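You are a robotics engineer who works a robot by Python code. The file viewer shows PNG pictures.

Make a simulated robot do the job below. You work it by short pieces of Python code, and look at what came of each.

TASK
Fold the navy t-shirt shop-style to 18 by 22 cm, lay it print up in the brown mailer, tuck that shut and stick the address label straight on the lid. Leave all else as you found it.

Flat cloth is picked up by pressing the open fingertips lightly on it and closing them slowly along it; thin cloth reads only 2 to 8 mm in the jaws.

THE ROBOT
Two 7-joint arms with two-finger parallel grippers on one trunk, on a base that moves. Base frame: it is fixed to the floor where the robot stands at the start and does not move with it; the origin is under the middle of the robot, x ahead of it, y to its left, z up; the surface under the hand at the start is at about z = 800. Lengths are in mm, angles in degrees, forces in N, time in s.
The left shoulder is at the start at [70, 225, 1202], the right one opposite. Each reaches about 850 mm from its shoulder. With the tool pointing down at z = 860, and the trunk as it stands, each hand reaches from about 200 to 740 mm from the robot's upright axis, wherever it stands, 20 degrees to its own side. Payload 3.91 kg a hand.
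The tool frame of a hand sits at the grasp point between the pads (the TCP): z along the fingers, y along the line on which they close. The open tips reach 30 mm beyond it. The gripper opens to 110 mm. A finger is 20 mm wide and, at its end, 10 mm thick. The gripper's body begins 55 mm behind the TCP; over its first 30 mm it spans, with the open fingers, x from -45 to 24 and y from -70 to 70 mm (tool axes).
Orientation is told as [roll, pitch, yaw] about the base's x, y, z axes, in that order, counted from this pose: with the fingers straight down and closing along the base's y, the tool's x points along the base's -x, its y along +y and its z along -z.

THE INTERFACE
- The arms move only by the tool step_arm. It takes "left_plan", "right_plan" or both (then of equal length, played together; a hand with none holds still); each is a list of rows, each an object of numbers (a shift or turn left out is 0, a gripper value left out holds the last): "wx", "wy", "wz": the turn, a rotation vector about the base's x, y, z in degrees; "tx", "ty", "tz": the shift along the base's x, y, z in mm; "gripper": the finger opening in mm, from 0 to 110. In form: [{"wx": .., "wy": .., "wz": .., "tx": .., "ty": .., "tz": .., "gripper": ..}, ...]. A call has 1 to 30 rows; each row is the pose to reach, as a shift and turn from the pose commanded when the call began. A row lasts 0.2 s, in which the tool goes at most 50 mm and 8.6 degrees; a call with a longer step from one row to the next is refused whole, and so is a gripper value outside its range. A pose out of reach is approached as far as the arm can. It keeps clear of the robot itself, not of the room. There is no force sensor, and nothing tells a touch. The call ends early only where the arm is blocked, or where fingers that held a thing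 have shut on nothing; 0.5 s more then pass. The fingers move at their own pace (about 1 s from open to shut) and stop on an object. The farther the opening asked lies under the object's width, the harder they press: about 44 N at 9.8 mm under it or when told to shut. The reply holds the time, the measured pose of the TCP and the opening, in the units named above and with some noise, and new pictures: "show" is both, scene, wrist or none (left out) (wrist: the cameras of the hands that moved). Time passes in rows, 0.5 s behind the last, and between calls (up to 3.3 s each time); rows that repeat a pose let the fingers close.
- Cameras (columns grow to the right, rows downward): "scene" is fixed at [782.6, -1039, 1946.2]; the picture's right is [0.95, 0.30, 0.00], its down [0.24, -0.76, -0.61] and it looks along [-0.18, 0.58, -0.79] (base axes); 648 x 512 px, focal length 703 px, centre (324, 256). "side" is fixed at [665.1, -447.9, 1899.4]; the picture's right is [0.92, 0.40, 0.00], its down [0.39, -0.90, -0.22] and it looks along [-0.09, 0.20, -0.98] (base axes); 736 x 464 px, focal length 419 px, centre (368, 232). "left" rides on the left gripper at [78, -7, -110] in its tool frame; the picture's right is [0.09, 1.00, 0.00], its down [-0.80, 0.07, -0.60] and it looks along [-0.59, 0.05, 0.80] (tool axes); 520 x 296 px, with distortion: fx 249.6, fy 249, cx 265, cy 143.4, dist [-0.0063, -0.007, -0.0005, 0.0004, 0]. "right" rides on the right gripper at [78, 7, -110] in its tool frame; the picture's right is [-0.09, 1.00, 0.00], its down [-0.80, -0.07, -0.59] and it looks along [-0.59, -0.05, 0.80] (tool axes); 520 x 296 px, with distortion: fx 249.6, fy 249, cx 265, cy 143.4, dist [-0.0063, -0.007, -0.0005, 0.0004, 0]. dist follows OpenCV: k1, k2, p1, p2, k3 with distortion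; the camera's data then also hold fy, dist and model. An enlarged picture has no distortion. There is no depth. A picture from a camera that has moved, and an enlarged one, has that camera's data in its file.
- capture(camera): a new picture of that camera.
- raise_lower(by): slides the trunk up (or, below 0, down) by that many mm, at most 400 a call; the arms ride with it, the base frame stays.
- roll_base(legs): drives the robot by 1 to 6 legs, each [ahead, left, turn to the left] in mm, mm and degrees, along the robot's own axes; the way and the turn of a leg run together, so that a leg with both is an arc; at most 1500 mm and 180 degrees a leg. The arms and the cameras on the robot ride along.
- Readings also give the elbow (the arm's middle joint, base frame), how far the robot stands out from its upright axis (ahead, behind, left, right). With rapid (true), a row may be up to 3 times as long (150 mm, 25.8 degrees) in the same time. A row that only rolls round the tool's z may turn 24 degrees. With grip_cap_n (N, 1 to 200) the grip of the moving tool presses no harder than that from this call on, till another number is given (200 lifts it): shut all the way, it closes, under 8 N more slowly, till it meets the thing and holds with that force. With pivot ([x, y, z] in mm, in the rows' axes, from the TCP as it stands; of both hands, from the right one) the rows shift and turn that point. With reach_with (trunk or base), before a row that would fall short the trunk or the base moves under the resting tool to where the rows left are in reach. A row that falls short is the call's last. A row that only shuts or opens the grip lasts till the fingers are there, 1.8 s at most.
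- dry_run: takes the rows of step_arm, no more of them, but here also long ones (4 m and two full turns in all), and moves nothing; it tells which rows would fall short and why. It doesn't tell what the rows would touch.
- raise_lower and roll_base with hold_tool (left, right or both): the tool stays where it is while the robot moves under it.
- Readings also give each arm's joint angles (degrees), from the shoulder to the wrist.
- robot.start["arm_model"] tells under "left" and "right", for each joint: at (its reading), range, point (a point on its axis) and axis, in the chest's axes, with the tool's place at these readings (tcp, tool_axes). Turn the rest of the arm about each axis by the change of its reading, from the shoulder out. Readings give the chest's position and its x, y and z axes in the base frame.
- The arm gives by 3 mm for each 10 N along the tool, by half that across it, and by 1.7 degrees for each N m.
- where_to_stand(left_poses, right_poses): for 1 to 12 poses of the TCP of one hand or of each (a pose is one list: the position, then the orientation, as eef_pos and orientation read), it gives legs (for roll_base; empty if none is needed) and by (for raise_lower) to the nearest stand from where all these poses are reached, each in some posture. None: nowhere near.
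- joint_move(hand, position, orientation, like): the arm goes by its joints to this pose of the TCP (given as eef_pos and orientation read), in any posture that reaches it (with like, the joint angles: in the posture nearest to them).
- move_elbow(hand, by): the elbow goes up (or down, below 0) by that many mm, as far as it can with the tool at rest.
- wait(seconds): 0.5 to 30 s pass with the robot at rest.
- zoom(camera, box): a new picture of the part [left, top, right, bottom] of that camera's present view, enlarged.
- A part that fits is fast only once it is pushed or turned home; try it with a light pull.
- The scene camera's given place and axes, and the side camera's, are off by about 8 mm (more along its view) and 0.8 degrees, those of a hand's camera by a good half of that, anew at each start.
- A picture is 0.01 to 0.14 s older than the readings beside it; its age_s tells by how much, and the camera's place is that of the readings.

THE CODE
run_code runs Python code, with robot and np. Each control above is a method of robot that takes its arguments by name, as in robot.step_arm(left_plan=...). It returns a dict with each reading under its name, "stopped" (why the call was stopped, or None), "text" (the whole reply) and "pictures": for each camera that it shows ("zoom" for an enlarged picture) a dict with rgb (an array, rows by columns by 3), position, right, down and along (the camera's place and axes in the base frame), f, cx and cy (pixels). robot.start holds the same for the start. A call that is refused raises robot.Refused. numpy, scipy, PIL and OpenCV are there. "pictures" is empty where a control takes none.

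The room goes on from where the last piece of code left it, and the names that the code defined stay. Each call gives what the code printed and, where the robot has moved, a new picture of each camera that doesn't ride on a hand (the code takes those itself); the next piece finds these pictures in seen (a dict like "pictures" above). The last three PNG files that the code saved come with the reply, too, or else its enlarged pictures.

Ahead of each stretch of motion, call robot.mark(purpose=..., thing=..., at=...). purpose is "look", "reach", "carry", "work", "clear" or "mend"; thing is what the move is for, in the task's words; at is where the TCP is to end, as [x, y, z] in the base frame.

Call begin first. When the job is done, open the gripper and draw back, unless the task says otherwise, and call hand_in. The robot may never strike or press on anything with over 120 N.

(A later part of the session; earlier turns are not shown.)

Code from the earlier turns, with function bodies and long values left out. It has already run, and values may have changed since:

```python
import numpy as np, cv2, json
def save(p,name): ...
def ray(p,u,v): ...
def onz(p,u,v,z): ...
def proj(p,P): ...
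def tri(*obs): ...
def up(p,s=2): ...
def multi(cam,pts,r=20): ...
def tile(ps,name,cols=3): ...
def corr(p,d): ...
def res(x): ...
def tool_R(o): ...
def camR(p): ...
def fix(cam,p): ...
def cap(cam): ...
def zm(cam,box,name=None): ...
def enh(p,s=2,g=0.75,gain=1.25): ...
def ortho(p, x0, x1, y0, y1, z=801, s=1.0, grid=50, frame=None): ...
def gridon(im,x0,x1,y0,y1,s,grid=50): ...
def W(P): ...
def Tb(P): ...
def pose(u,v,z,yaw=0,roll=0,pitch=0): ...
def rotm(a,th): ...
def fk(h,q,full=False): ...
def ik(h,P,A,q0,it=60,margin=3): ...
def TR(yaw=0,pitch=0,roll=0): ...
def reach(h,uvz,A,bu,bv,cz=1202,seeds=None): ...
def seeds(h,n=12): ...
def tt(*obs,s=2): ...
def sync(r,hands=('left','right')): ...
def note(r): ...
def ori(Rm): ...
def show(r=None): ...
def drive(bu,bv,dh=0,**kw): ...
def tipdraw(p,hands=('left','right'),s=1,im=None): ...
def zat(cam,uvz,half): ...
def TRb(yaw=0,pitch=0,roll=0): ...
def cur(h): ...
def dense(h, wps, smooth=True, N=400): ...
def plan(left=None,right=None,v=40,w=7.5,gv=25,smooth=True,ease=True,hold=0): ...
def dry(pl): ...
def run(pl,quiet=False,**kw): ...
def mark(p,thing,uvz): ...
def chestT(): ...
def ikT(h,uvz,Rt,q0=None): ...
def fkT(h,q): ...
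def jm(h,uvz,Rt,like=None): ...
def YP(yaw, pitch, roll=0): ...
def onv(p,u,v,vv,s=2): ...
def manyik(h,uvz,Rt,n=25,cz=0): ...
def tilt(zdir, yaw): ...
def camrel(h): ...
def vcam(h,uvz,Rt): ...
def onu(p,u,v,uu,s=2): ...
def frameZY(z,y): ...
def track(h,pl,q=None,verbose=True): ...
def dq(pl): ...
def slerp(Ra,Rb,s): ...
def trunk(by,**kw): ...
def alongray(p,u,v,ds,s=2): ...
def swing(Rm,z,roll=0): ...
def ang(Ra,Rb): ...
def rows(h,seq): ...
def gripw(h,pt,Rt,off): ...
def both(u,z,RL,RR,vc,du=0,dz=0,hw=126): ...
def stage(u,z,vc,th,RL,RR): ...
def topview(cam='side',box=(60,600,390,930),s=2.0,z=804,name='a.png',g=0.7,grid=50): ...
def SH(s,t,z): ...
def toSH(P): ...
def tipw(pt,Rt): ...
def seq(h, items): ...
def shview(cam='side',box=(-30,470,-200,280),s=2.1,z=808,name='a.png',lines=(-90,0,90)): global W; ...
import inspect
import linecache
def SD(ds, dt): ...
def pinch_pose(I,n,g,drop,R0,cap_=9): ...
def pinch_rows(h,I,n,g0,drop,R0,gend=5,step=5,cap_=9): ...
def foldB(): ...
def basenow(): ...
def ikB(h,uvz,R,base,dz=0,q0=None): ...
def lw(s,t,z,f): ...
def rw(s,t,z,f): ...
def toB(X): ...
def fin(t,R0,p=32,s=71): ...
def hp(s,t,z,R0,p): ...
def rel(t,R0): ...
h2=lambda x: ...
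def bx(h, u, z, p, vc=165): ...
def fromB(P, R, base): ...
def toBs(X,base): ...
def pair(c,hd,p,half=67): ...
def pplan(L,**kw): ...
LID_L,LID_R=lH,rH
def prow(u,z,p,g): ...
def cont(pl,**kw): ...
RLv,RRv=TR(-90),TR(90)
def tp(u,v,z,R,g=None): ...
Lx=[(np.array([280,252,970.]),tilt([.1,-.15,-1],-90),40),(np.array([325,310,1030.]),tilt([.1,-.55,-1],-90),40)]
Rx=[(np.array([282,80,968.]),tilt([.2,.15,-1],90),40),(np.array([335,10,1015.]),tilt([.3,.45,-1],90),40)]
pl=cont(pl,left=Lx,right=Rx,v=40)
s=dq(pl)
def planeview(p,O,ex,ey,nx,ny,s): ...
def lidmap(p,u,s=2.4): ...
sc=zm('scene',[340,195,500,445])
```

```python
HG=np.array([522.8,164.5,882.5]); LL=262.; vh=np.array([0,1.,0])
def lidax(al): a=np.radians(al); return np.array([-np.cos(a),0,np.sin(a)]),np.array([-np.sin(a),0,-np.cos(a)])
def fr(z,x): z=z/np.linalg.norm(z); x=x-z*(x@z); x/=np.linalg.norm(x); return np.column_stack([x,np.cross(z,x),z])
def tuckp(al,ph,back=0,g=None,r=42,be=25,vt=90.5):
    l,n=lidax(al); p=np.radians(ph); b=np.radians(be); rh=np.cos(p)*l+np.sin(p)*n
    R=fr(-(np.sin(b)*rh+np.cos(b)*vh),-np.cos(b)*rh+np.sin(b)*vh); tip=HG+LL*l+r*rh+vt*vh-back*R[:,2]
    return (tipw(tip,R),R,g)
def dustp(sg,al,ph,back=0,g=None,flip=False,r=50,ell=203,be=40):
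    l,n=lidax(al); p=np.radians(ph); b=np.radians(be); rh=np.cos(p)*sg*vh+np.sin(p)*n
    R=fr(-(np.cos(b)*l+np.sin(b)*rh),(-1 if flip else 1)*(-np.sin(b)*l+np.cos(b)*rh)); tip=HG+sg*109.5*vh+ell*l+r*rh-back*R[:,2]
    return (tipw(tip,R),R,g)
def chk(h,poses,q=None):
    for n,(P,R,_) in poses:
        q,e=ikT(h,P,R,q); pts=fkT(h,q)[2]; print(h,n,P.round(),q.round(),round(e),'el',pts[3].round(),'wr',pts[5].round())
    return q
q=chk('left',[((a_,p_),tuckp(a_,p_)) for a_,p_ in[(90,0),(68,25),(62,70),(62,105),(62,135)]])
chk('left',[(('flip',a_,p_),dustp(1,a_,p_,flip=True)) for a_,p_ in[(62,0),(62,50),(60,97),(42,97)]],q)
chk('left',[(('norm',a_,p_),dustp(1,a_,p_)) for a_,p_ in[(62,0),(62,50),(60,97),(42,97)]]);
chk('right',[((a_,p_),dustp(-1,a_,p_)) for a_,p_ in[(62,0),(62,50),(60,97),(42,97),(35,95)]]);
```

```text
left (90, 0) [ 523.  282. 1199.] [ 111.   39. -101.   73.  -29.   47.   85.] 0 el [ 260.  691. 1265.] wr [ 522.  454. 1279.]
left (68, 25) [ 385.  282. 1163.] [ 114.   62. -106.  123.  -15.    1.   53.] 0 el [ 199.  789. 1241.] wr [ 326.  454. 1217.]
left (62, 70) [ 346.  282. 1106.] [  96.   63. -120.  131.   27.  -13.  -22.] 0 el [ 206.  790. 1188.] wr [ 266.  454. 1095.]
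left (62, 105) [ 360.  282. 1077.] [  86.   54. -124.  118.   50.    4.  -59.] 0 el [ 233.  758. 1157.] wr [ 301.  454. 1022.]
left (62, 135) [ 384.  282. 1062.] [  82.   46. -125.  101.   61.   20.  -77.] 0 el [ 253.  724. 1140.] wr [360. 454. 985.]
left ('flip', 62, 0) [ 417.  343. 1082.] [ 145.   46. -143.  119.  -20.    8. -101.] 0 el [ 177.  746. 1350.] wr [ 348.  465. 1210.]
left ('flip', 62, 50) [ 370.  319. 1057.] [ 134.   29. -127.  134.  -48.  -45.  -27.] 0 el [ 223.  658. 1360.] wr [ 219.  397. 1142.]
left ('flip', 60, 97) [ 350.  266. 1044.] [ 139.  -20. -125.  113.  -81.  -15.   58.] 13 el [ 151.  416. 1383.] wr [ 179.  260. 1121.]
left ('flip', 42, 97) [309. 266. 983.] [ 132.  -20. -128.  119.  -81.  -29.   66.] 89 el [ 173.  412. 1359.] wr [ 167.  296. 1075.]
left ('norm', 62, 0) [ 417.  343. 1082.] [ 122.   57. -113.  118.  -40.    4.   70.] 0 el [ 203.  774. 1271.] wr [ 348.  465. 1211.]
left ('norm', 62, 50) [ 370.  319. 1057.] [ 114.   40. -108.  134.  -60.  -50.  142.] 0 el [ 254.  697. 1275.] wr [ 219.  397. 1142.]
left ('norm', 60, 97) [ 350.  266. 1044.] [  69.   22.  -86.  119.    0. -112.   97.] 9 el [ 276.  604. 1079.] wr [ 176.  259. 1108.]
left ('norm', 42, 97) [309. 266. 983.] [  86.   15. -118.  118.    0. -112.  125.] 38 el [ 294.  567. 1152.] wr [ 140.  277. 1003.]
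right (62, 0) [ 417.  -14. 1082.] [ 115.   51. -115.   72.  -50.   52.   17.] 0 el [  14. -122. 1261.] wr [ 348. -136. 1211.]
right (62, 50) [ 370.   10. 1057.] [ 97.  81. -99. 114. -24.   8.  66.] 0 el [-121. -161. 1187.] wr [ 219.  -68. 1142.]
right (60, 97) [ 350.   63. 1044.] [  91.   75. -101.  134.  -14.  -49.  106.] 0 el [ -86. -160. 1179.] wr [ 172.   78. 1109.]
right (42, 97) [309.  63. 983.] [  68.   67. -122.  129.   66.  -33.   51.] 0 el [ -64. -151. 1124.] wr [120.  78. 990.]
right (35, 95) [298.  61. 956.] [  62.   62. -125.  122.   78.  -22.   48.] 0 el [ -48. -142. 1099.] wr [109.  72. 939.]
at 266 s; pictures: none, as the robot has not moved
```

```python
def dustq(sg,al,ph,pht=None,back=0,g=7,flip=False,r=50,ell=188,be=58,th=3.4):
    # jaws turned to pht; beyond that the outer finger's tip pushes the flap on to ph
    pht=ph if pht is None else pht
    P,R,_=dustp(sg,al,pht,back,None,flip,r,ell,be)
    l,n=lidax(al); rh=lambda p:np.cos(np.radians(p))*sg*vh+np.sin(np.radians(p))*n
    out=lambda p:np.sin(np.radians(p))*sg*vh-np.cos(np.radians(p))*n  # outer face normal
    P=P+r*(rh(ph)-rh(pht))+3.5*(out(ph)-out(pht))-(g-7)/2*out(pht)
    return (P,R,g)
for fl in (False,True):
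    print('flip',fl)
    q=ikT('left',*tuckp(58,135)[:2],[82,46,-125,101,61,20,-77])[0] if fl else None
    chk('left',[((a_,p_),dustq(1,a_,p_,t_,g=g_,flip=fl)) for a_,p_,t_,g_ in[(56,0,0,7),(56,30,30,7),(56,60,60,7),(56,130,60,40),(40,97,60,30),(30,97,60,30)]],q)
chk('right',[((a_,p_),dustq(-1,a_,p_,t_,g=g_,back=b_)) for a_,p_,t_,g_,b_ in[(56,0,0,7,45),(56,0,0,7,0),(56,30,30,7,0),(56,60,60,7,0),(56,130,60,40,0),(40,97,60,30,0),(30,97,60,30,0)]]);
```

```text
flip False
left (56, 0) [ 409.  349. 1052.] [ 110.   69. -117.  120.  -16.    7.   51.] 0 el [ 178.  812. 1217.] wr [ 352.  511. 1135.]
left (56, 30) [ 378.  339. 1030.] [  94.   69. -122.  134.   18.  -29.   47.] 0 el [ 183.  811. 1181.] wr [ 254.  479. 1069.]
left (56, 60) [ 355.  312. 1015.] [  49.   38. -100.  128.   81.  -43.   -4.] 0 el [ 214.  697. 1016.] wr [ 183.  392. 1020.]
left (56, 130) [ 349.  240. 1011.] [ 43.  22. -92. 117.  81. -43. -12.] 0 el [205. 623. 972.] wr [ 177.  321. 1017.]
left (40, 97) [315. 271. 953.] [ 29.  27. -95. 109.  81. -12. -10.] 0 el [151. 657. 938.] wr [149. 352. 911.]
left (30, 97) [306. 271. 916.] [ 23.  23. -93.  96.  81.   3.  -6.] 0 el [125. 648. 920.] wr [149. 352. 845.]
flip True
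left (56, 0) [ 409.  349. 1052.] [ 132.   61. -144.  120.   -2.    8. -123.] 0 el [ 180.  795. 1274.] wr [ 352.  511. 1135.]
left (56, 30) [ 378.  339. 1030.] [ 113.   61. -143.  134.   26.  -30. -128.] 0 el [ 200.  791. 1228.] wr [ 254.  479. 1069.]
left (56, 60) [ 355.  312. 1015.] [  68.   40. -118.  128.   81.  -49. -169.] 14 el [ 251.  699. 1083.] wr [ 194.  403. 1023.]
left (56, 130) [ 349.  240. 1011.] [  68.   26. -115.  117.   81.  -56. -169.] 20 el [ 269.  627. 1070.] wr [ 194.  334. 1021.]
left (40, 97) [315. 271. 953.] [  46.   32. -111.  108.   81.  -17. -169.] 45 el [208. 670. 991.] wr [182. 378. 901.]
left (30, 97) [306. 271. 916.] [  28.   25.  -97.   90.   81.    5. -169.] 43 el [146. 651. 933.] wr [178. 367. 822.]
right (56, 0) [ 395.  -59. 1071.] [ 107.   53. -117.   60.  -42.   76.    7.] 0 el [  16. -127. 1232.] wr [ 339. -220. 1155.]
right (56, 0) [ 409.  -20. 1052.] [ 102.   53. -110.   64.  -41.   69.   10.] 0 el [  20. -128. 1216.] wr [ 353. -182. 1135.]
right (56, 30) [ 378.  -10. 1030.] [ 67.  75. -79.  94. -11.  42.  41.] 0 el [ -96. -159. 1150.] wr [ 254. -150. 1069.]
right (56, 60) [ 355.   17. 1015.] [ 50.  82. -79. 114.  20.  10.  57.] 0 el [-137. -158. 1147.] wr [ 183.  -63. 1020.]
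right (56, 130) [ 349.   89. 1011.] [ 49.  77. -81. 122.  21.  -0.  51.] 0 el [-119. -156. 1129.] wr [ 177.    9. 1016.]
right (40, 97) [315.  58. 953.] [ 37.  71. -87. 108.  49.  19.  41.] 0 el [-112. -147. 1090.] wr [149. -23. 911.]
right (30, 97) [306.  58. 916.] [ 31.  61. -88.  94.  63.  29.  41.] 0 el [ -91. -125. 1041.] wr [149. -23. 845.]
at 266 s; pictures: none, as the robot has not moved
```

```python
S=tuckp(90,0,back=42,g=30); Pl,Rl=cur('left')
pl=plan(left=[([425,335,1175],slerp(Rl,S[1],.6),34),S],v=40); s=dq(pl); print(s)
if 'every' in s:
    mark('reach','brown mailer: tuck flap',tuckp(90,0)[0]); run(pl)
    lH=cap('left'); im=enh(lH,2,0.6).copy()
    for X in ([522.8,271,1144.5],[522.8,271,1195],[522.8,251,1215],[522.8,77,1215],[522.8,345,1111]):
        q=proj(lH,W(X))*2+.5; cv2.circle(im,(int(q[0]),int(q[1])),4,(255,0,0),1)
    save(im,'a.png'); save(enh(zat('side',[522,280,1190],90),2,0.6),'b.png')
```

```text
9: every row is in reach
left uvz [ 523.6  321.3 1216.5] rpy [  0.2 -65.  -90.2] grip 30.1 q [ 113.   44. -100.   74.  -33.   50.   82.]
right uvz [ 334.7   10.8 1015.1] rpy [-16.5 -23.2  93.3] grip 41.9 q [ 121.   60. -118.   98.  -61.   29.   31.]
t 268.6 stopped None base [-129.2  375.6] -14.1 chest z 1182.5
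at 269 s; pictures: scene, side, a.png, b.png
```

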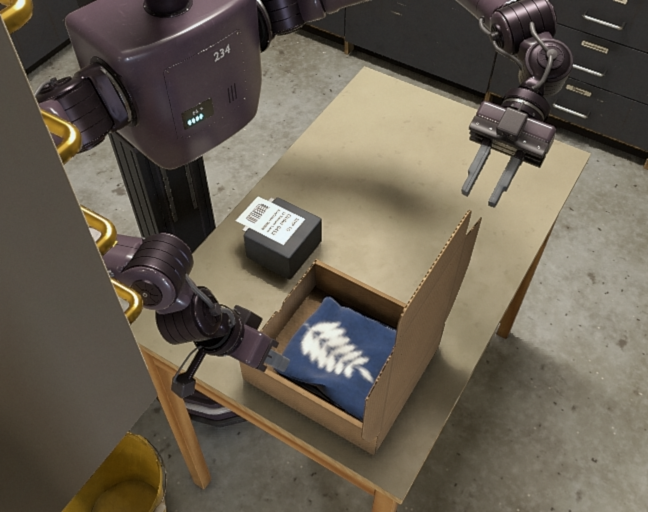

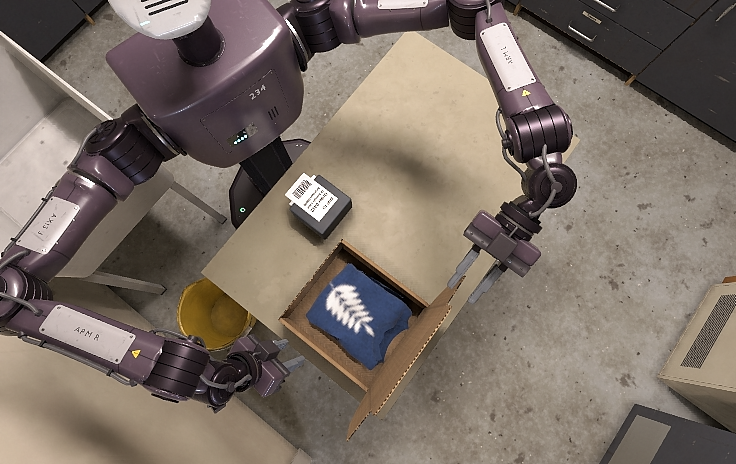

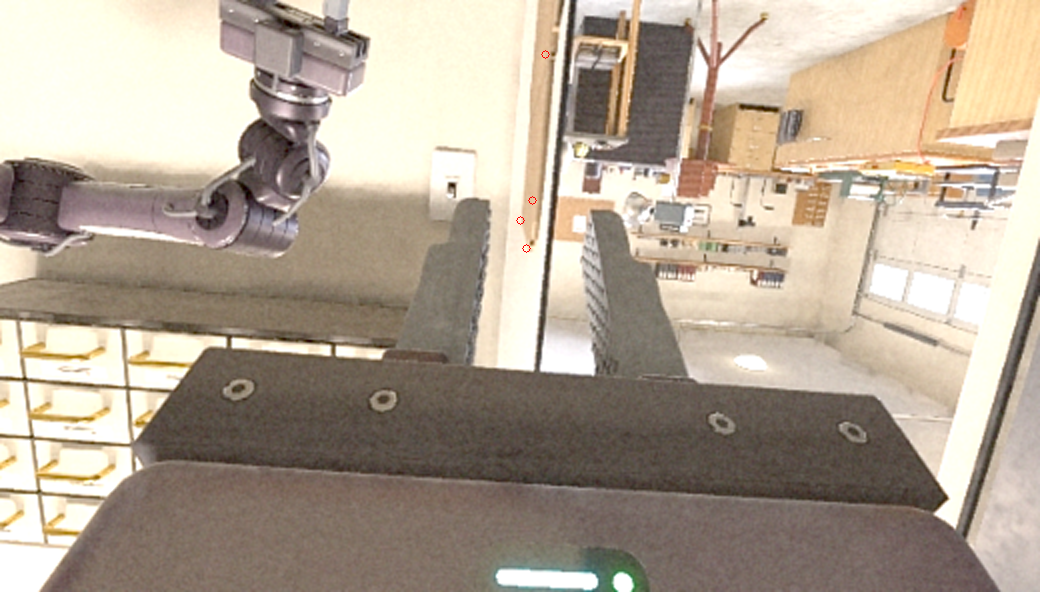

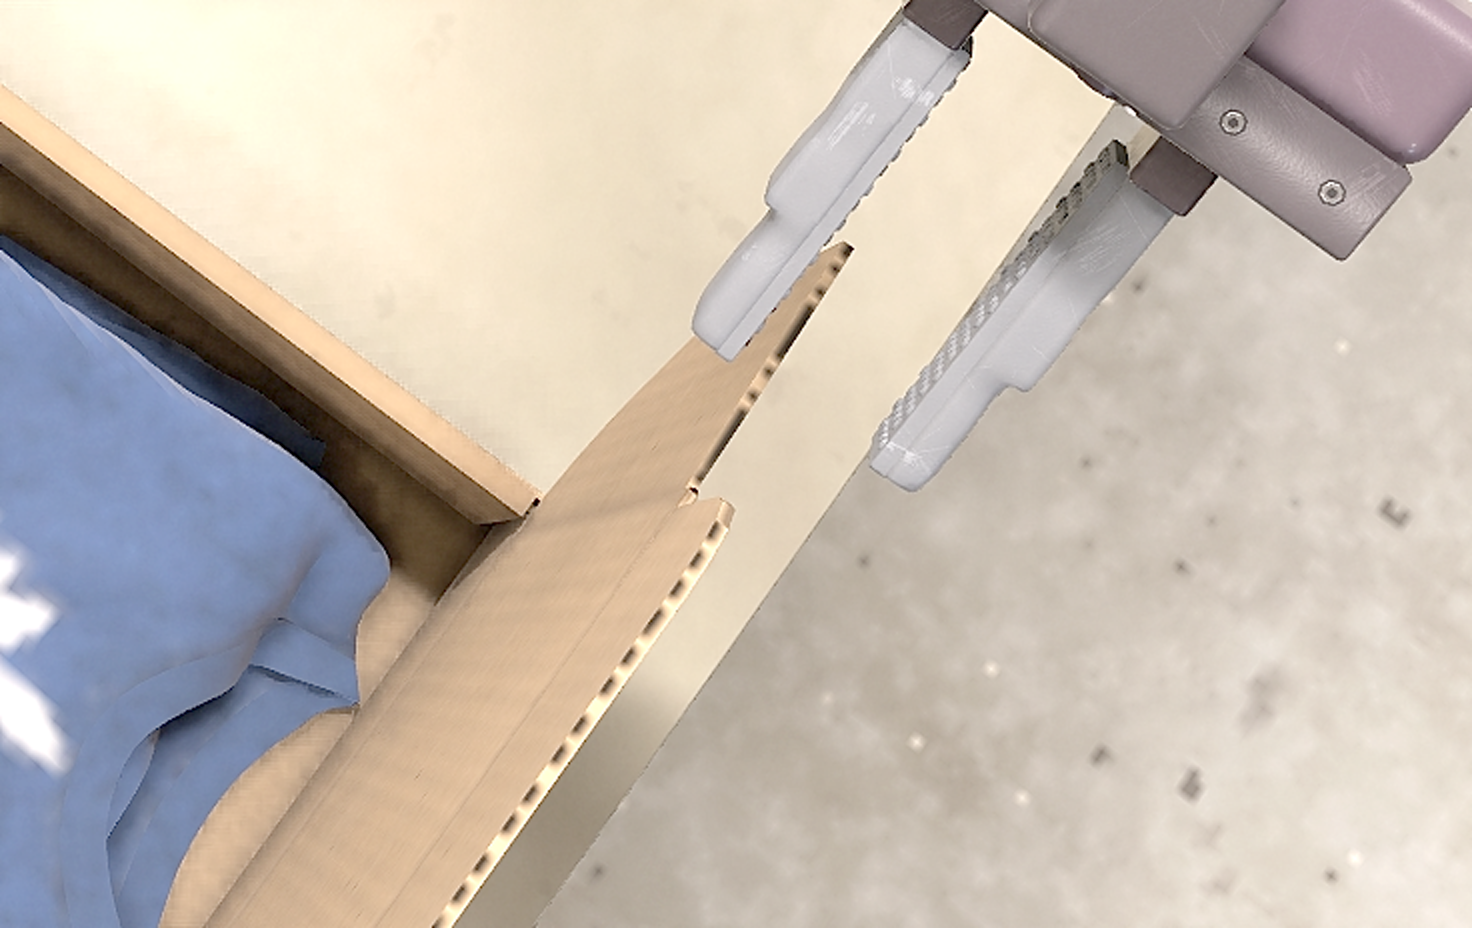

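```python
B=Tb(onv(lH,h2(200),h2(296),-420)) if False else None
def ray(p,x,y):
    A=Tb(onz(p,h2(x),h2(y),1500)); C=Tb(p['position']); return C,(A-C)/np.linalg.norm(A-C)
C,d=ray(lH,200,296); Bk=C+d*(-420-C[1])/d[1]; print('cabinet underside',Bk.round(),'front',Tb(onz(lH,h2(200),h2(330),Bk[2])).round())
pl=plan(left=[tuckp(90,0,back=15,g=22),tuckp(90,0,g=18)],v=16,gv=10)
pl['left']+=seq('left',[tuckp(90,0,g=7),tuckp(90,0,g=7)])
pl=cont(pl,left=[tuckp(84,7),tuckp(76,17),tuckp(68,30),tuckp(62,48),tuckp(60,70)],v=22,w=7.5); s=dq(pl); print(s)
if 'every' in s:
    mark('work','brown mailer: crease the tuck flap',tuckp(60,135)[0]); run(pl)
    save(enh(cap('left'),2,0.6),'a.png'); save(enh(zat('side',[400,170,1000],200),2,0.6),'b.png'); save(enh(zat('scene',[400,170,1000],220),2,0.6),'c.png')
```

```text
Traceback (most recent call last):
  File "code2", line 10, in onz
    o,d=ray(p,u,v); return o+d*(z-o[2])/d[2]
        ~~~^^^^^^^
  File "code131", line 3, in ray
    A=Tb(onz(p,h2(x),h2(y),1500)); C=Tb(p['position']); return C,(A-C)/np.linalg.norm(A-C)
         ~~~^^^^^^^^^^^^^^^^^^^^
  File "code2", line 10, in onz
    o,d=ray(p,u,v); return o+d*(z-o[2])/d[2]
        ~~~^^^^^^^
  File "code131", line 3, in ray
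    A=Tb(onz(p,h2(x),h2(y),1500)); C=Tb(p['position']); return C,(A-C)/np.linalg.norm(A-C)
               ~~^^^
RecursionError: maximum recursion depth exceeded
at 269 s; pictures: none, as the robot has not moved
```

```python
import ast
defs=[]
for k in sorted([k for k in linecache.cache if k.startswith('code')],key=lambda x:int(x[4:])):
    src=''.join(linecache.cache[k][2])
    try: tr=ast.parse(src)
    except Exception: continue
    for nd in tr.body:
        if isinstance(nd,ast.FunctionDef): defs.append((nd.name,k,ast.get_source_segment(src,nd)))
from collections import Counter
print([(n,[k for m,k,_ in defs if m==n]) for n,c in Counter(d[0] for d in defs).items() if c>1])
cand=[d for d in defs if d[0]=='ray' and d[1]!='code131']; print(cand[-1][1],cand[-1][2]); exec(cand[-1][2])
print(sorted(set(d[0] for d in defs)))
print([n for n in set(d[0] for d in defs) if not callable(globals().get(n))])
Bk=onv(lH,h2(200),h2(296),-420); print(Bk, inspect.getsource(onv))
```

```text
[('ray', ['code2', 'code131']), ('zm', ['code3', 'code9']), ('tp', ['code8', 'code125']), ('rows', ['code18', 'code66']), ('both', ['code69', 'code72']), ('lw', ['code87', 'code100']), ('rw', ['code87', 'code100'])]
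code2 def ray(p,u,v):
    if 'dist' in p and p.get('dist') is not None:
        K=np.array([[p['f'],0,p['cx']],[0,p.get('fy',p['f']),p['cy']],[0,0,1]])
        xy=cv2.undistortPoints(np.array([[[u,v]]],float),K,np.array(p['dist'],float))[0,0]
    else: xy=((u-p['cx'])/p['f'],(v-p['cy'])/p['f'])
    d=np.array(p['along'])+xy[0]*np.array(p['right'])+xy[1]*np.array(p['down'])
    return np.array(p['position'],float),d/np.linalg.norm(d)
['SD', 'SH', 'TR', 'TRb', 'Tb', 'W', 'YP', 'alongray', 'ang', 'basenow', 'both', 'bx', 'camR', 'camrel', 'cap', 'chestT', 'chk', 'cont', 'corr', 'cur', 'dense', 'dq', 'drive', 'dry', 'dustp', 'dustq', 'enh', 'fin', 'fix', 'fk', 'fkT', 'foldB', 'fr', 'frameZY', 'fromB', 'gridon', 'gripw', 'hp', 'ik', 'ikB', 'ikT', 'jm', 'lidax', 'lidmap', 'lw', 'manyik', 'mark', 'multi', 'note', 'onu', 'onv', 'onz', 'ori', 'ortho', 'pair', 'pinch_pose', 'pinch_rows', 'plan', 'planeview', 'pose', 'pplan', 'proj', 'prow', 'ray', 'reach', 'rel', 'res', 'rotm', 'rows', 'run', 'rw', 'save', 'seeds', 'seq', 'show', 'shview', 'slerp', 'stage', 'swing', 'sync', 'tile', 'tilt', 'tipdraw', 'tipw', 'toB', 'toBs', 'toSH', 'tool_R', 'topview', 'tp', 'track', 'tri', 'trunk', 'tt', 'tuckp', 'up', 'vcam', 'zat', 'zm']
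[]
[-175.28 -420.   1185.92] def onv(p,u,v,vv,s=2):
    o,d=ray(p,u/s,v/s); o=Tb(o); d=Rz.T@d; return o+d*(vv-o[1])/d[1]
at 269 s; pictures: none, as the robot has not moved
```

```python
Bk=onv(lH,200,296,-420); print('cabinet underside',Bk.round(),'front',Tb(onz(lH,h2(200),h2(330),Bk[2])).round())
pl=plan(left=[tuckp(90,0,back=15,g=22),tuckp(90,0,g=18)],v=16,gv=10)
pl['left']+=seq('left',[tuckp(90,0,g=7),tuckp(90,0,g=7)])
pl=cont(pl,left=[tuckp(84,7),tuckp(76,17),tuckp(68,30),tuckp(62,48),tuckp(60,70)],v=22,w=7.5); s=dq(pl); print(s)
if 'every' in s:
    mark('work','brown mailer: crease the tuck flap',tuckp(60,135)[0]); run(pl)
    save(enh(cap('left'),2,0.6),'a.png'); save(enh(zat('side',[400,170,1000],200),2,0.6),'b.png'); save(enh(zat('scene',[400,170,1000],220),2,0.6),'c.png')
```

```text
cabinet underside [ -19. -420. 1427.] front [  89. -238. 1427.]
21: every row is in reach
left uvz [ 338.   282.4 1100.1] rpy [  93.9    8.6 -154.9] grip 9.0 q [  94.   64. -119.  133.   29.  -13.  -26.]
right uvz [ 335.3   11.  1015.2] rpy [-16.5 -23.2  93.3] grip 41.9 q [ 121.   60. -118.   98.  -61.   29.   31.]
t 274.3 stopped None base [-129.2  375.6] -14.1 chest z 1180.9
at 274 s; pictures: scene, side, a.png, b.png, c.png
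```

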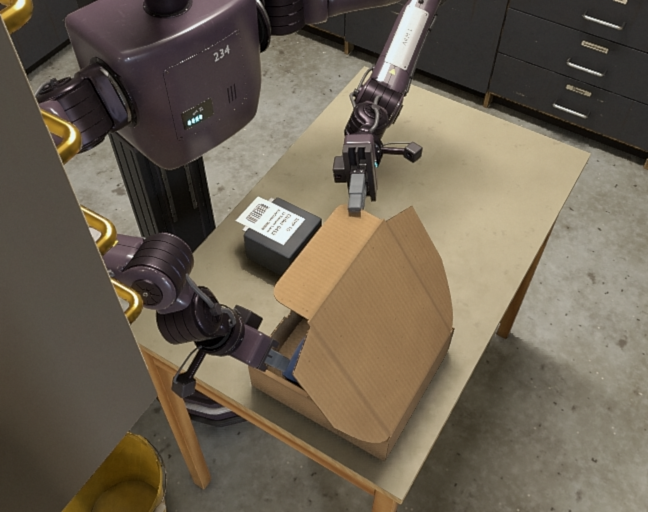

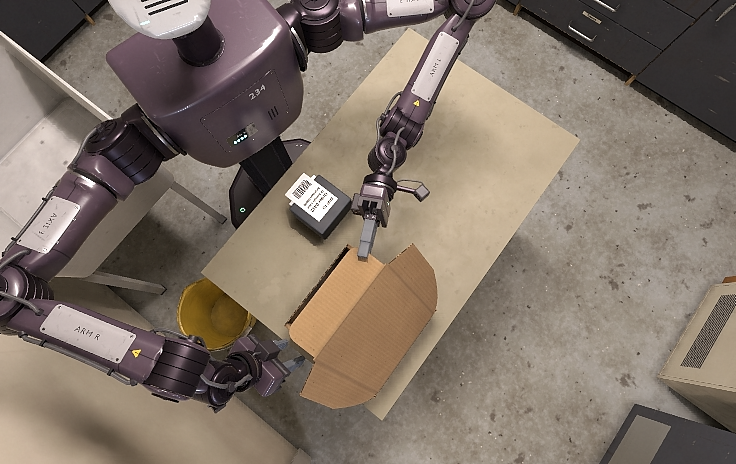

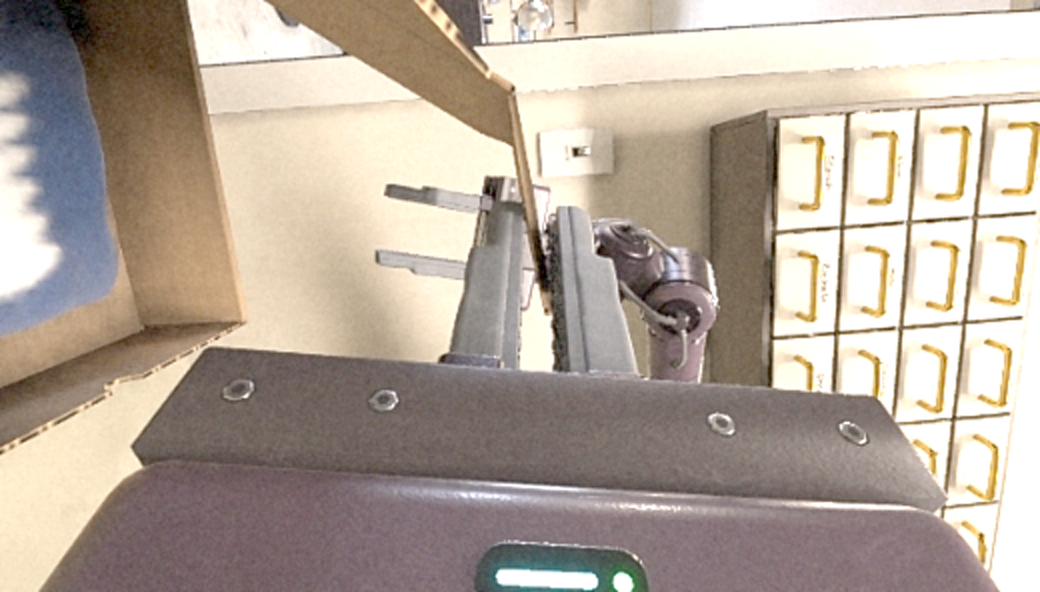

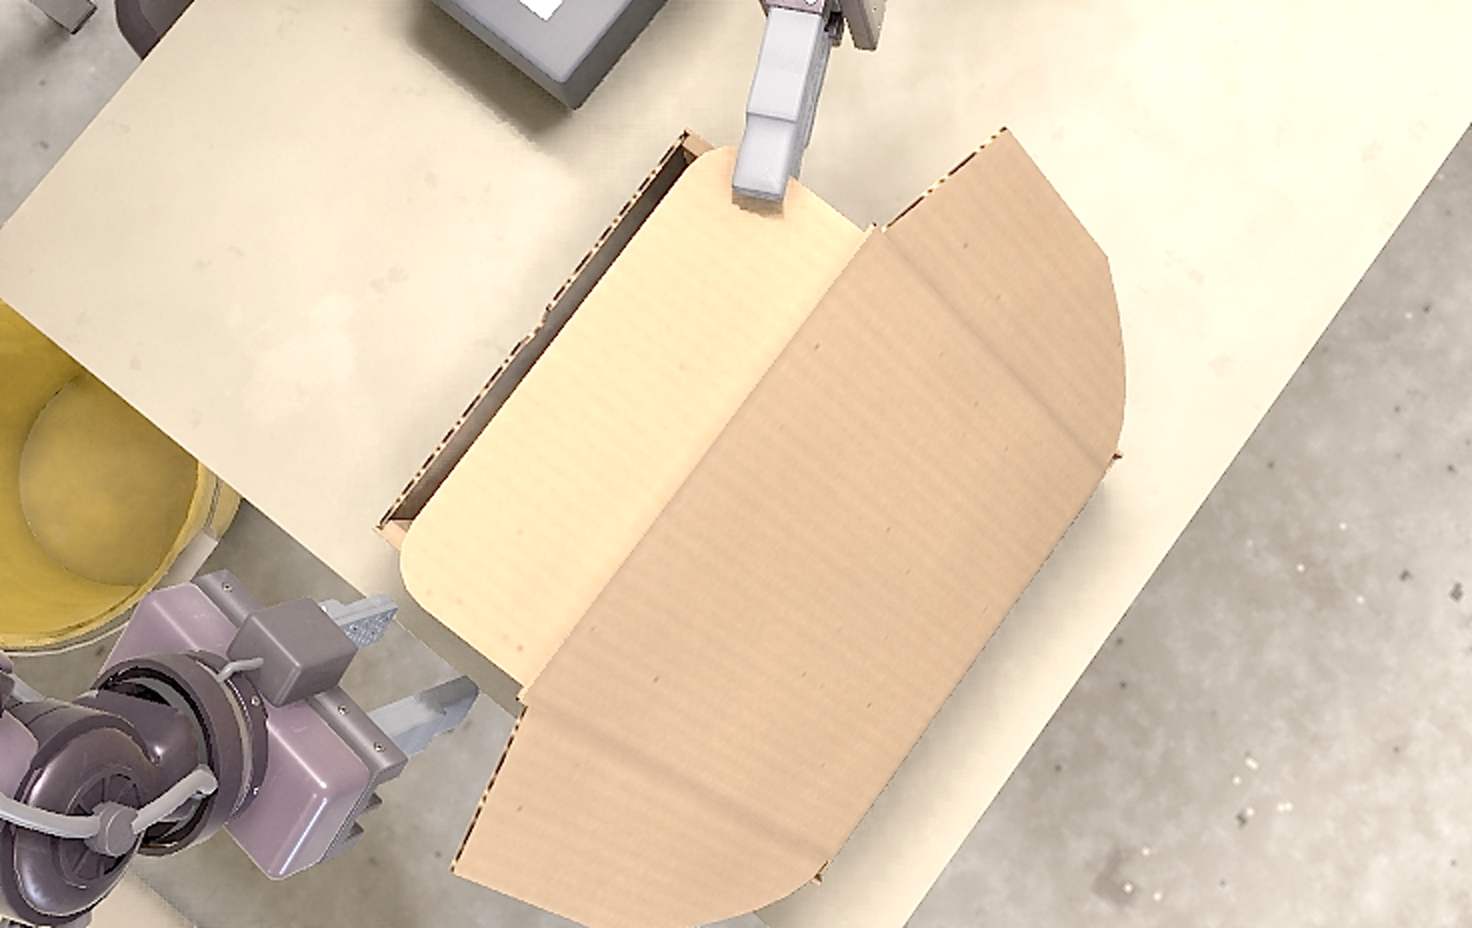

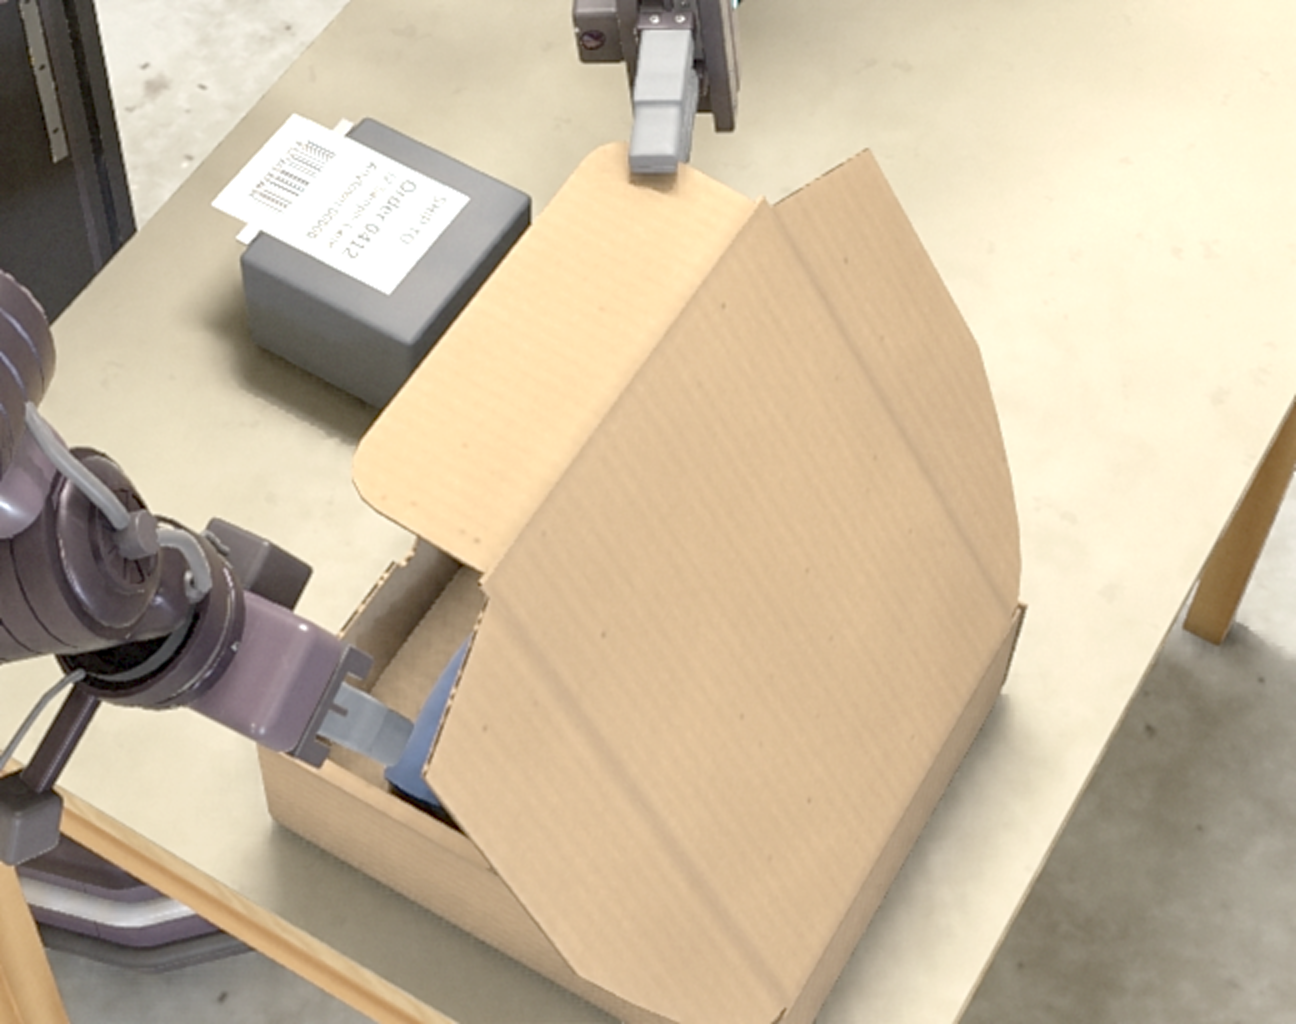

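```python
from scipy.optimize import least_squares
BOX=dict(u=522.8,v=164.5,yaw=0.,al=60.,pt=55.,pl=0.,pr=0.)
def boxpts(B_):
    Q=rotm([0,0,1],B_['yaw']); O=np.array([B_['u'],B_['v'],882.5]); l,n=lidax(B_['al']); o={}
    cs=lambda d:(np.cos(np.radians(d)),np.sin(np.radians(d)))
    for sg,k in((1,'L'),(-1,'R')):
        o['f'+k]=[-268.6,sg*124.3,-2.5]; o['b'+k]=[1.5,sg*124.3,-2.5]; o['fb'+k]=[-268.6,sg*124.3,-81]; o['bb'+k]=[1.5,sg*124.3,-81]
        o['h'+k]=sg*109.5*vh; o['lid'+k]=LL*l+sg*111*vh
        c,s_=cs(B_['pl' if sg>0 else 'pr']); rh=c*sg*vh+s_*n
        for nm,e,r_ in(('d0',256,3),('d',229,70.5),('d2',120,70.5),('d3',67,51),('d4',17,21)): o[nm+k]=sg*109.5*vh+e*l+r_*rh
        c,s_=cs(B_['pt']); rh=c*l+s_*n
        o['t0'+k]=LL*l+sg*107*vh; o['t1'+k]=LL*l+sg*107*vh+50*rh; o['t'+k]=LL*l+sg*101*vh+64.6*rh; o['t2'+k]=LL*l+sg*87*vh+70.5*rh
    return {k:O+Q@np.array(x,float) for k,x in o.items()}
def boxfit(obs,free):
    def f(x):
        P=boxpts({**BOX,**dict(zip(free,x))}); return np.concatenate([(proj(p,W(P[k]))*2+.5-[X,Y])*np.linalg.norm(W(P[k])-p['position'])/p['f']/2 for p,d in obs for k,(X,Y) in d.items()])
    r_=least_squares(f,[BOX[k] for k in free]); BOX.update(zip(free,r_.x)); print({k:round(float(x),1) for k,x in BOX.items()},'rms',round(float(np.sqrt(np.mean(r_.fun**2))),2),'max',np.abs(r_.fun).max().round(1))
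EDG=[['fL','fR','bR','bL','fL'],['fR','fbR','bbR','bR'],['hL','lidL','lidR','hR','hL']]+[[x+k for x in('d0','d','d2','d3','d4','h')] for k in 'LR']+[['t0L','t1L','tL','t2L','t2R','tR','t1R','t0R']]
def boxdraw(p,g=0.6):
    im=np.ascontiguousarray(enh(p,2,g)); P=boxpts(BOX)
    for e in EDG:
        pts=np.concatenate([np.linspace(P[a_],P[b_],8) for a_,b_ in zip(e[:-1],e[1:])]); ok=(W(pts)-p['position'])@p['along']>20
        if ok.sum()>1: cv2.polylines(im,[np.clip(proj(p,W(pts[ok]))*2+.5,-5000,5000).astype(np.int32)],False,(255,0,0),1)
    return im
b=zat('side',[400,170,1000],200); c=zat('scene',[400,170,1000],220)
boxfit([(b,dict(fL=(686,129),fR=(376,528),bL=(1123,456),bR=(819,883),lidL=(875,226),lidR=(519,695),dL=(1005,128),dR=(453,872),tL=(712,151),tR=(403,575))),(c,dict(lidL=(763,200),lidR=(481,578),dL=(868,150),dR=(426,775),bL=(1026,605),tL=(612,144),tR=(354,478)))],['u','v','yaw','al','pt','pl','pr'])
save(boxdraw(b),'a.png'); save(boxdraw(c),'b.png')
```

```text
{'u': 541.5, 'v': 164.9, 'yaw': 0.5, 'al': 54.8, 'pt': 48.5, 'pl': -0.1, 'pr': 0.7} rms 1.34 max 4.8
at 274 s; pictures: a.png, b.png
```

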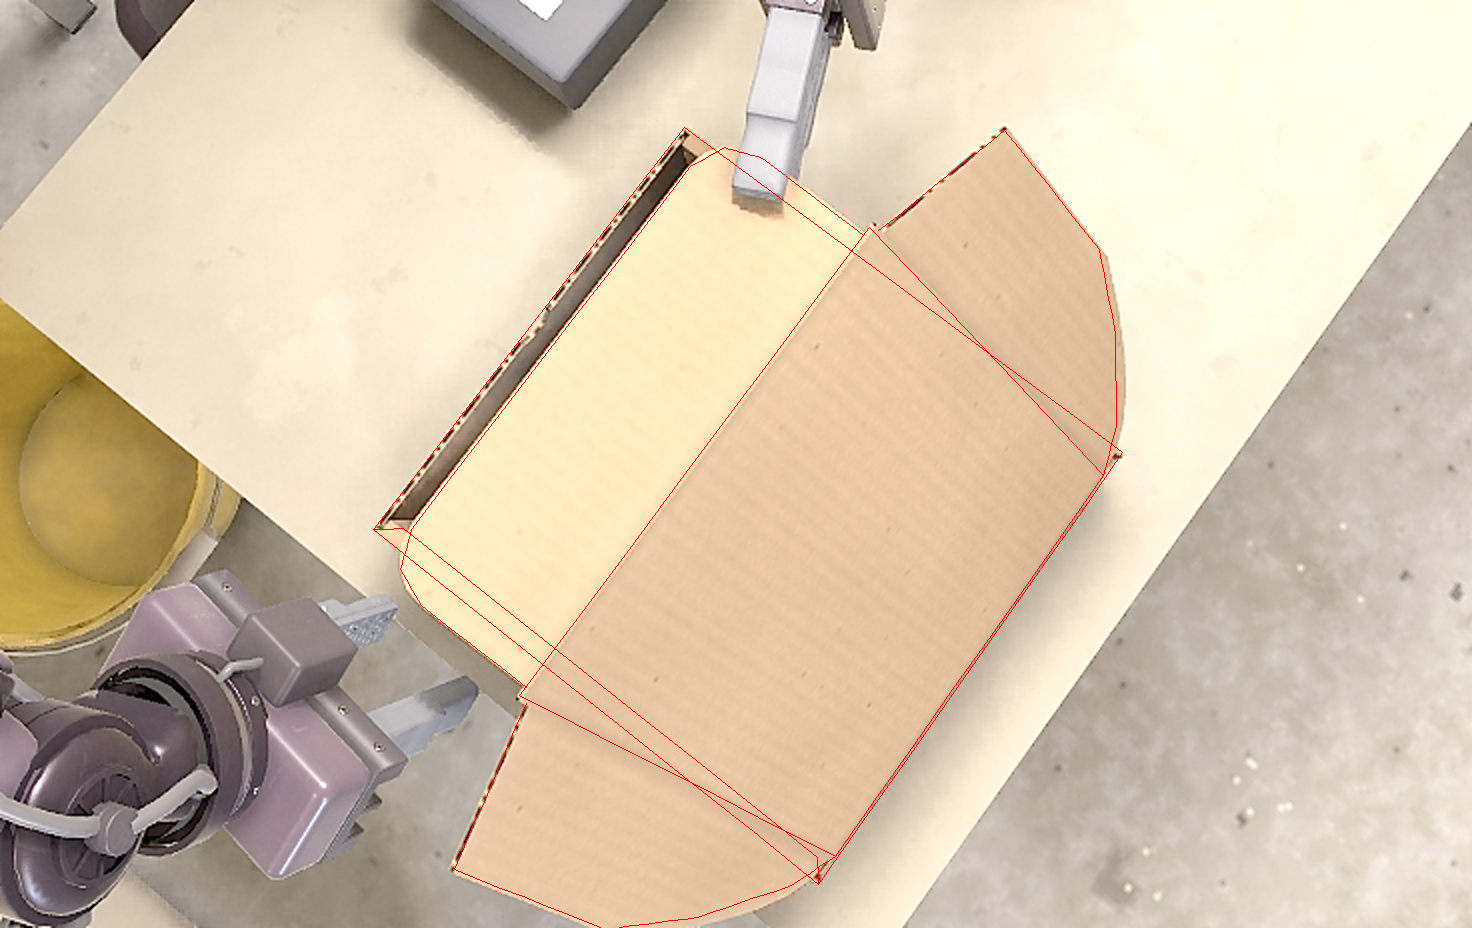

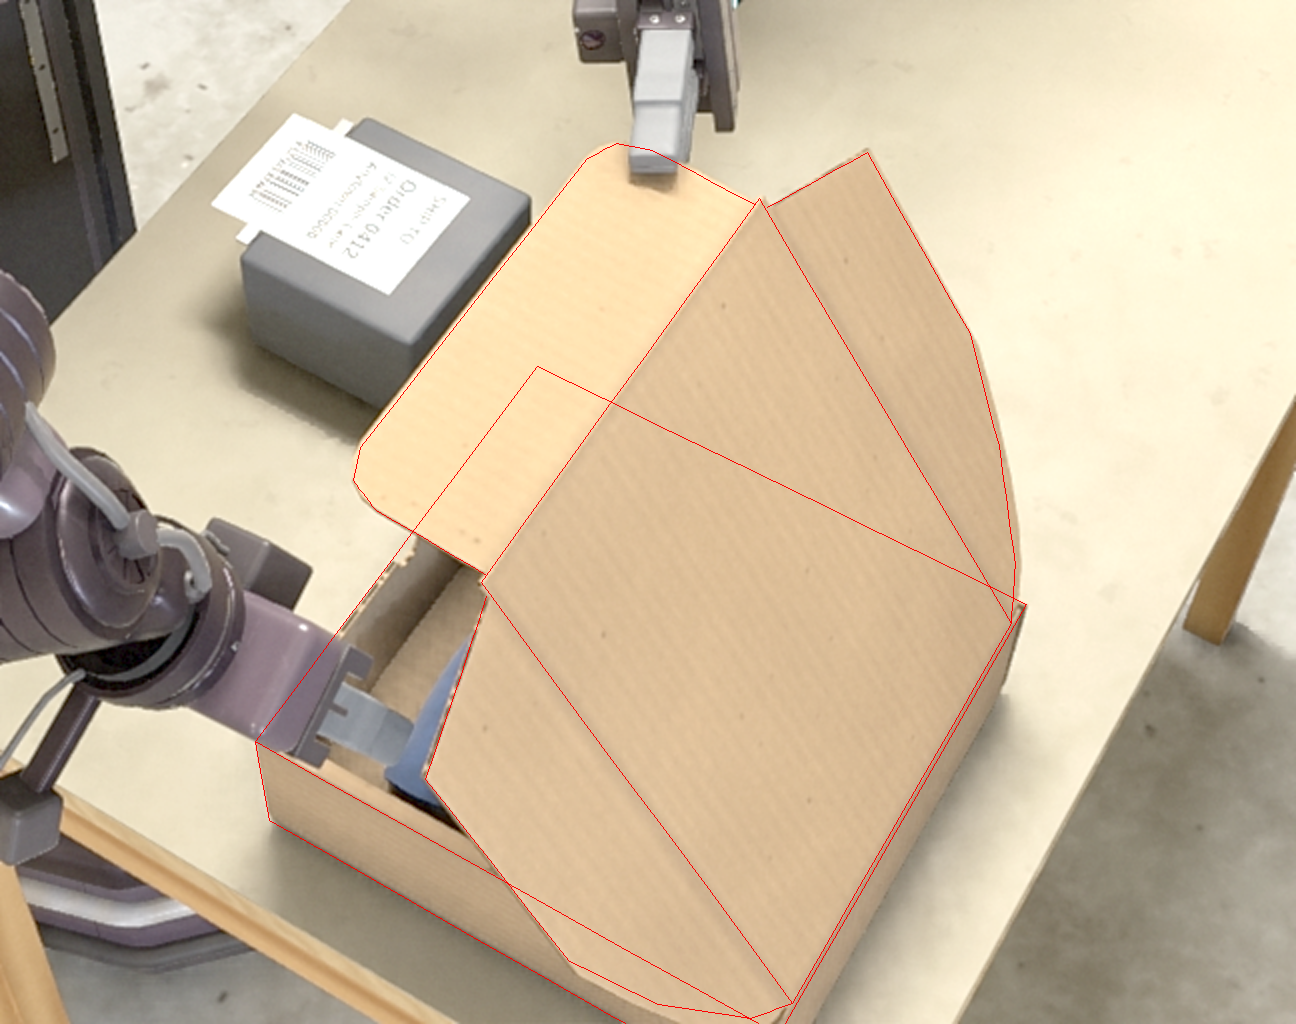

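```python
Pl,Rl=cur('left'); pc=Pl+22*Rl[:,2]; P_=boxpts(BOX); Cc=(P_['lidL']+P_['lidR'])/2; dd=pc-Cc
r0=np.hypot(dd[0],dd[2]); print('patch',pc.round(1),'r',r0.round(1),'dir',np.degrees(np.arctan2(dd[2],-dd[0])).round(1),'flap dir',BOX['al']-BOX['pt'])
def tuck2(hu,al,ph,lag=16.3,be=25,back=0,g=None):
    l,n=lidax(al); rh=lambda p:np.cos(np.radians(p))*l+np.sin(np.radians(p))*n; b_=np.radians(be); rt=rh(ph+lag)
    R=fr(-(np.sin(b_)*rt+np.cos(b_)*vh),-np.cos(b_)*rt+np.sin(b_)*vh); c_=np.array([hu,pc[1],882.5])+LL*l+r0*rh(ph)
    return (c_-(22+back)*R[:,2],R,g)
print(tuck2(541.5,54.8,48.5)[0],Pl)
def inbox(x,B_=None):
    B_=B_ or BOX; Q=rotm([0,0,1],B_['yaw']); return (np.array([B_['u'],B_['v'],882.5])+Q@(x[0]-HG),Q@x[1],x[2])
LW=[tuck2(536,56,65),tuck2(530,57,85,be=28),tuck2(526,58,105,be=34),tuck2(525,58,125,be=40)]
SR=inbox(dustq(-1,58,0,back=45,g=36),dict(u=525,v=165,yaw=0)); Pr,Rr=cur('right')
RW=[(Pr+[-2,-25,8],slerp(Rr,SR[1],.25),40),(np.array([350,-50,1045.]),slerp(Rr,SR[1],.6),38),(SR[0]+[-18,-8,-8],slerp(Rr,SR[1],.9),36),SR]
pl=plan(left=LW,right=RW,v=22,w=7.5); s=dq(pl); print(s); _=track('left',pl); _=track('right',pl)
```

```text
patch [ 347.1  262.3 1101.5] r 43.6 dir 6.5 flap dir 6.308468490876933
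[ 337.97  282.19 1099.76] [ 337.95  282.19 1099.9 ]
12: every row is in reach
0 [  92.   62. -120.  131.   32.  -12.  -31.] 0 [ 209.  788. 1176.]
2 [  88.   59. -122.  127.   42.   -6.  -48.] 0 [ 219.  776. 1163.]
3 [  85.   56. -123.  125.   47.   -3.  -56.] 0 [ 225.  768. 1154.]
5 [  80.   52. -124.  118.   57.    4.  -68.] 0 [ 237.  749. 1135.]
6 [  77.   49. -123.  114.   62.    8.  -73.] 0 [ 243.  737. 1124.]
8 [  73.   43. -122.  103.   70.   16.  -80.] 0 [ 252.  711. 1102.]
9 [  71.   40. -121.   97.   74.   20.  -81.] 0 [ 255.  696. 1091.]
11 [  68.   36. -119.   88.   79.   25.  -82.] 0 [ 258.  678. 1078.]
0 [ 120.   61. -118.   96.  -59.   31.   28.] 0 [ -33. -140. 1255.]
2 [ 119.   64. -119.   91.  -57.   40.   20.] 0 [ -47. -146. 1245.]
3 [ 118.   64. -119.   86.  -56.   46.   15.] 0 [ -45. -146. 1243.]
5 [ 115.   60. -120.   75.  -53.   59.    8.] 0 [ -27. -141. 1243.]
6 [ 114.   58. -120.   70.  -51.   65.    6.] 0 [ -14. -137. 1242.]
8 [ 110.   54. -120.   62.  -47.   74.    5.] 0 [   7. -130. 1237.]
9 [ 109.   53. -119.   60.  -46.   75.    5.] 0 [  13. -127. 1236.]
11 [ 108.   52. -118.   59.  -45.   76.    6.] 0 [  19. -125. 1233.]
at 274 s; pictures: scene, side
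```

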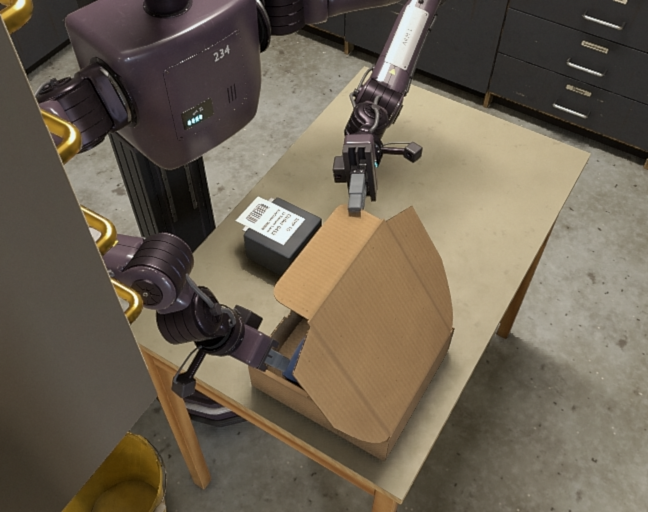

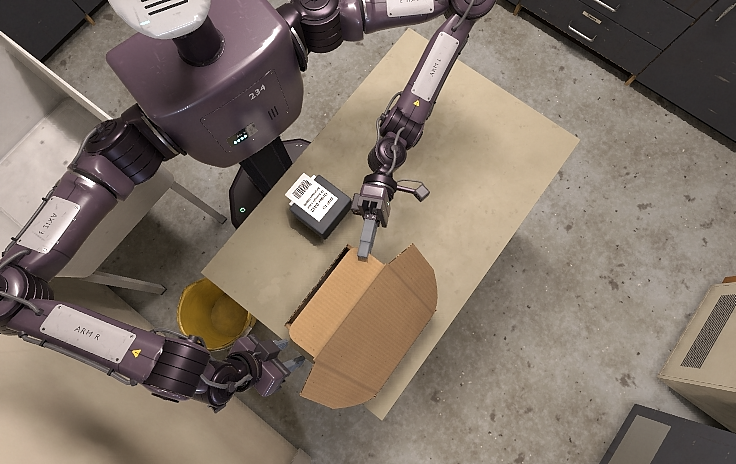

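```python
LW=[tuck2(536,56,65),tuck2(530,57,85,be=27),tuck2(526,58,104,be=30),tuck2(525,58,121,be=33)]
pl=plan(left=LW,right=RW,v=22,w=7.5); s=dq(pl); print(s)
if 'every' in s:
    run(pl)
    lH=cap('left'); rH=cap('right'); b=zat('side',[400,170,1000],200); c=zat('scene',[400,170,1000],220)
    BOX.update(u=525,al=58,pt=121)
    save(boxdraw(b),'a.png'); save(boxdraw(c),'b.png'); save(np.vstack([boxdraw(lH),boxdraw(rH)]),'c.png')
```

```text
11: every row is in reach
left uvz [ 364.3  281.4 1053.9] rpy [ 160.2   55.5 -106.6] grip 9.0 q [  72.   44. -119.   99.   67.   25.  -85.]
right uvz [ 391.9  -58.  1067.8] rpy [-49.6 -46.2 130. ] grip 35.9 q [ 108.   54. -117.   61.  -46.   75.    6.]
t 277.7 stopped None base [-129.2  375.5] -14.1 chest z 1181.1
at 278 s; pictures: scene, side, a.png, b.png, c.png
```

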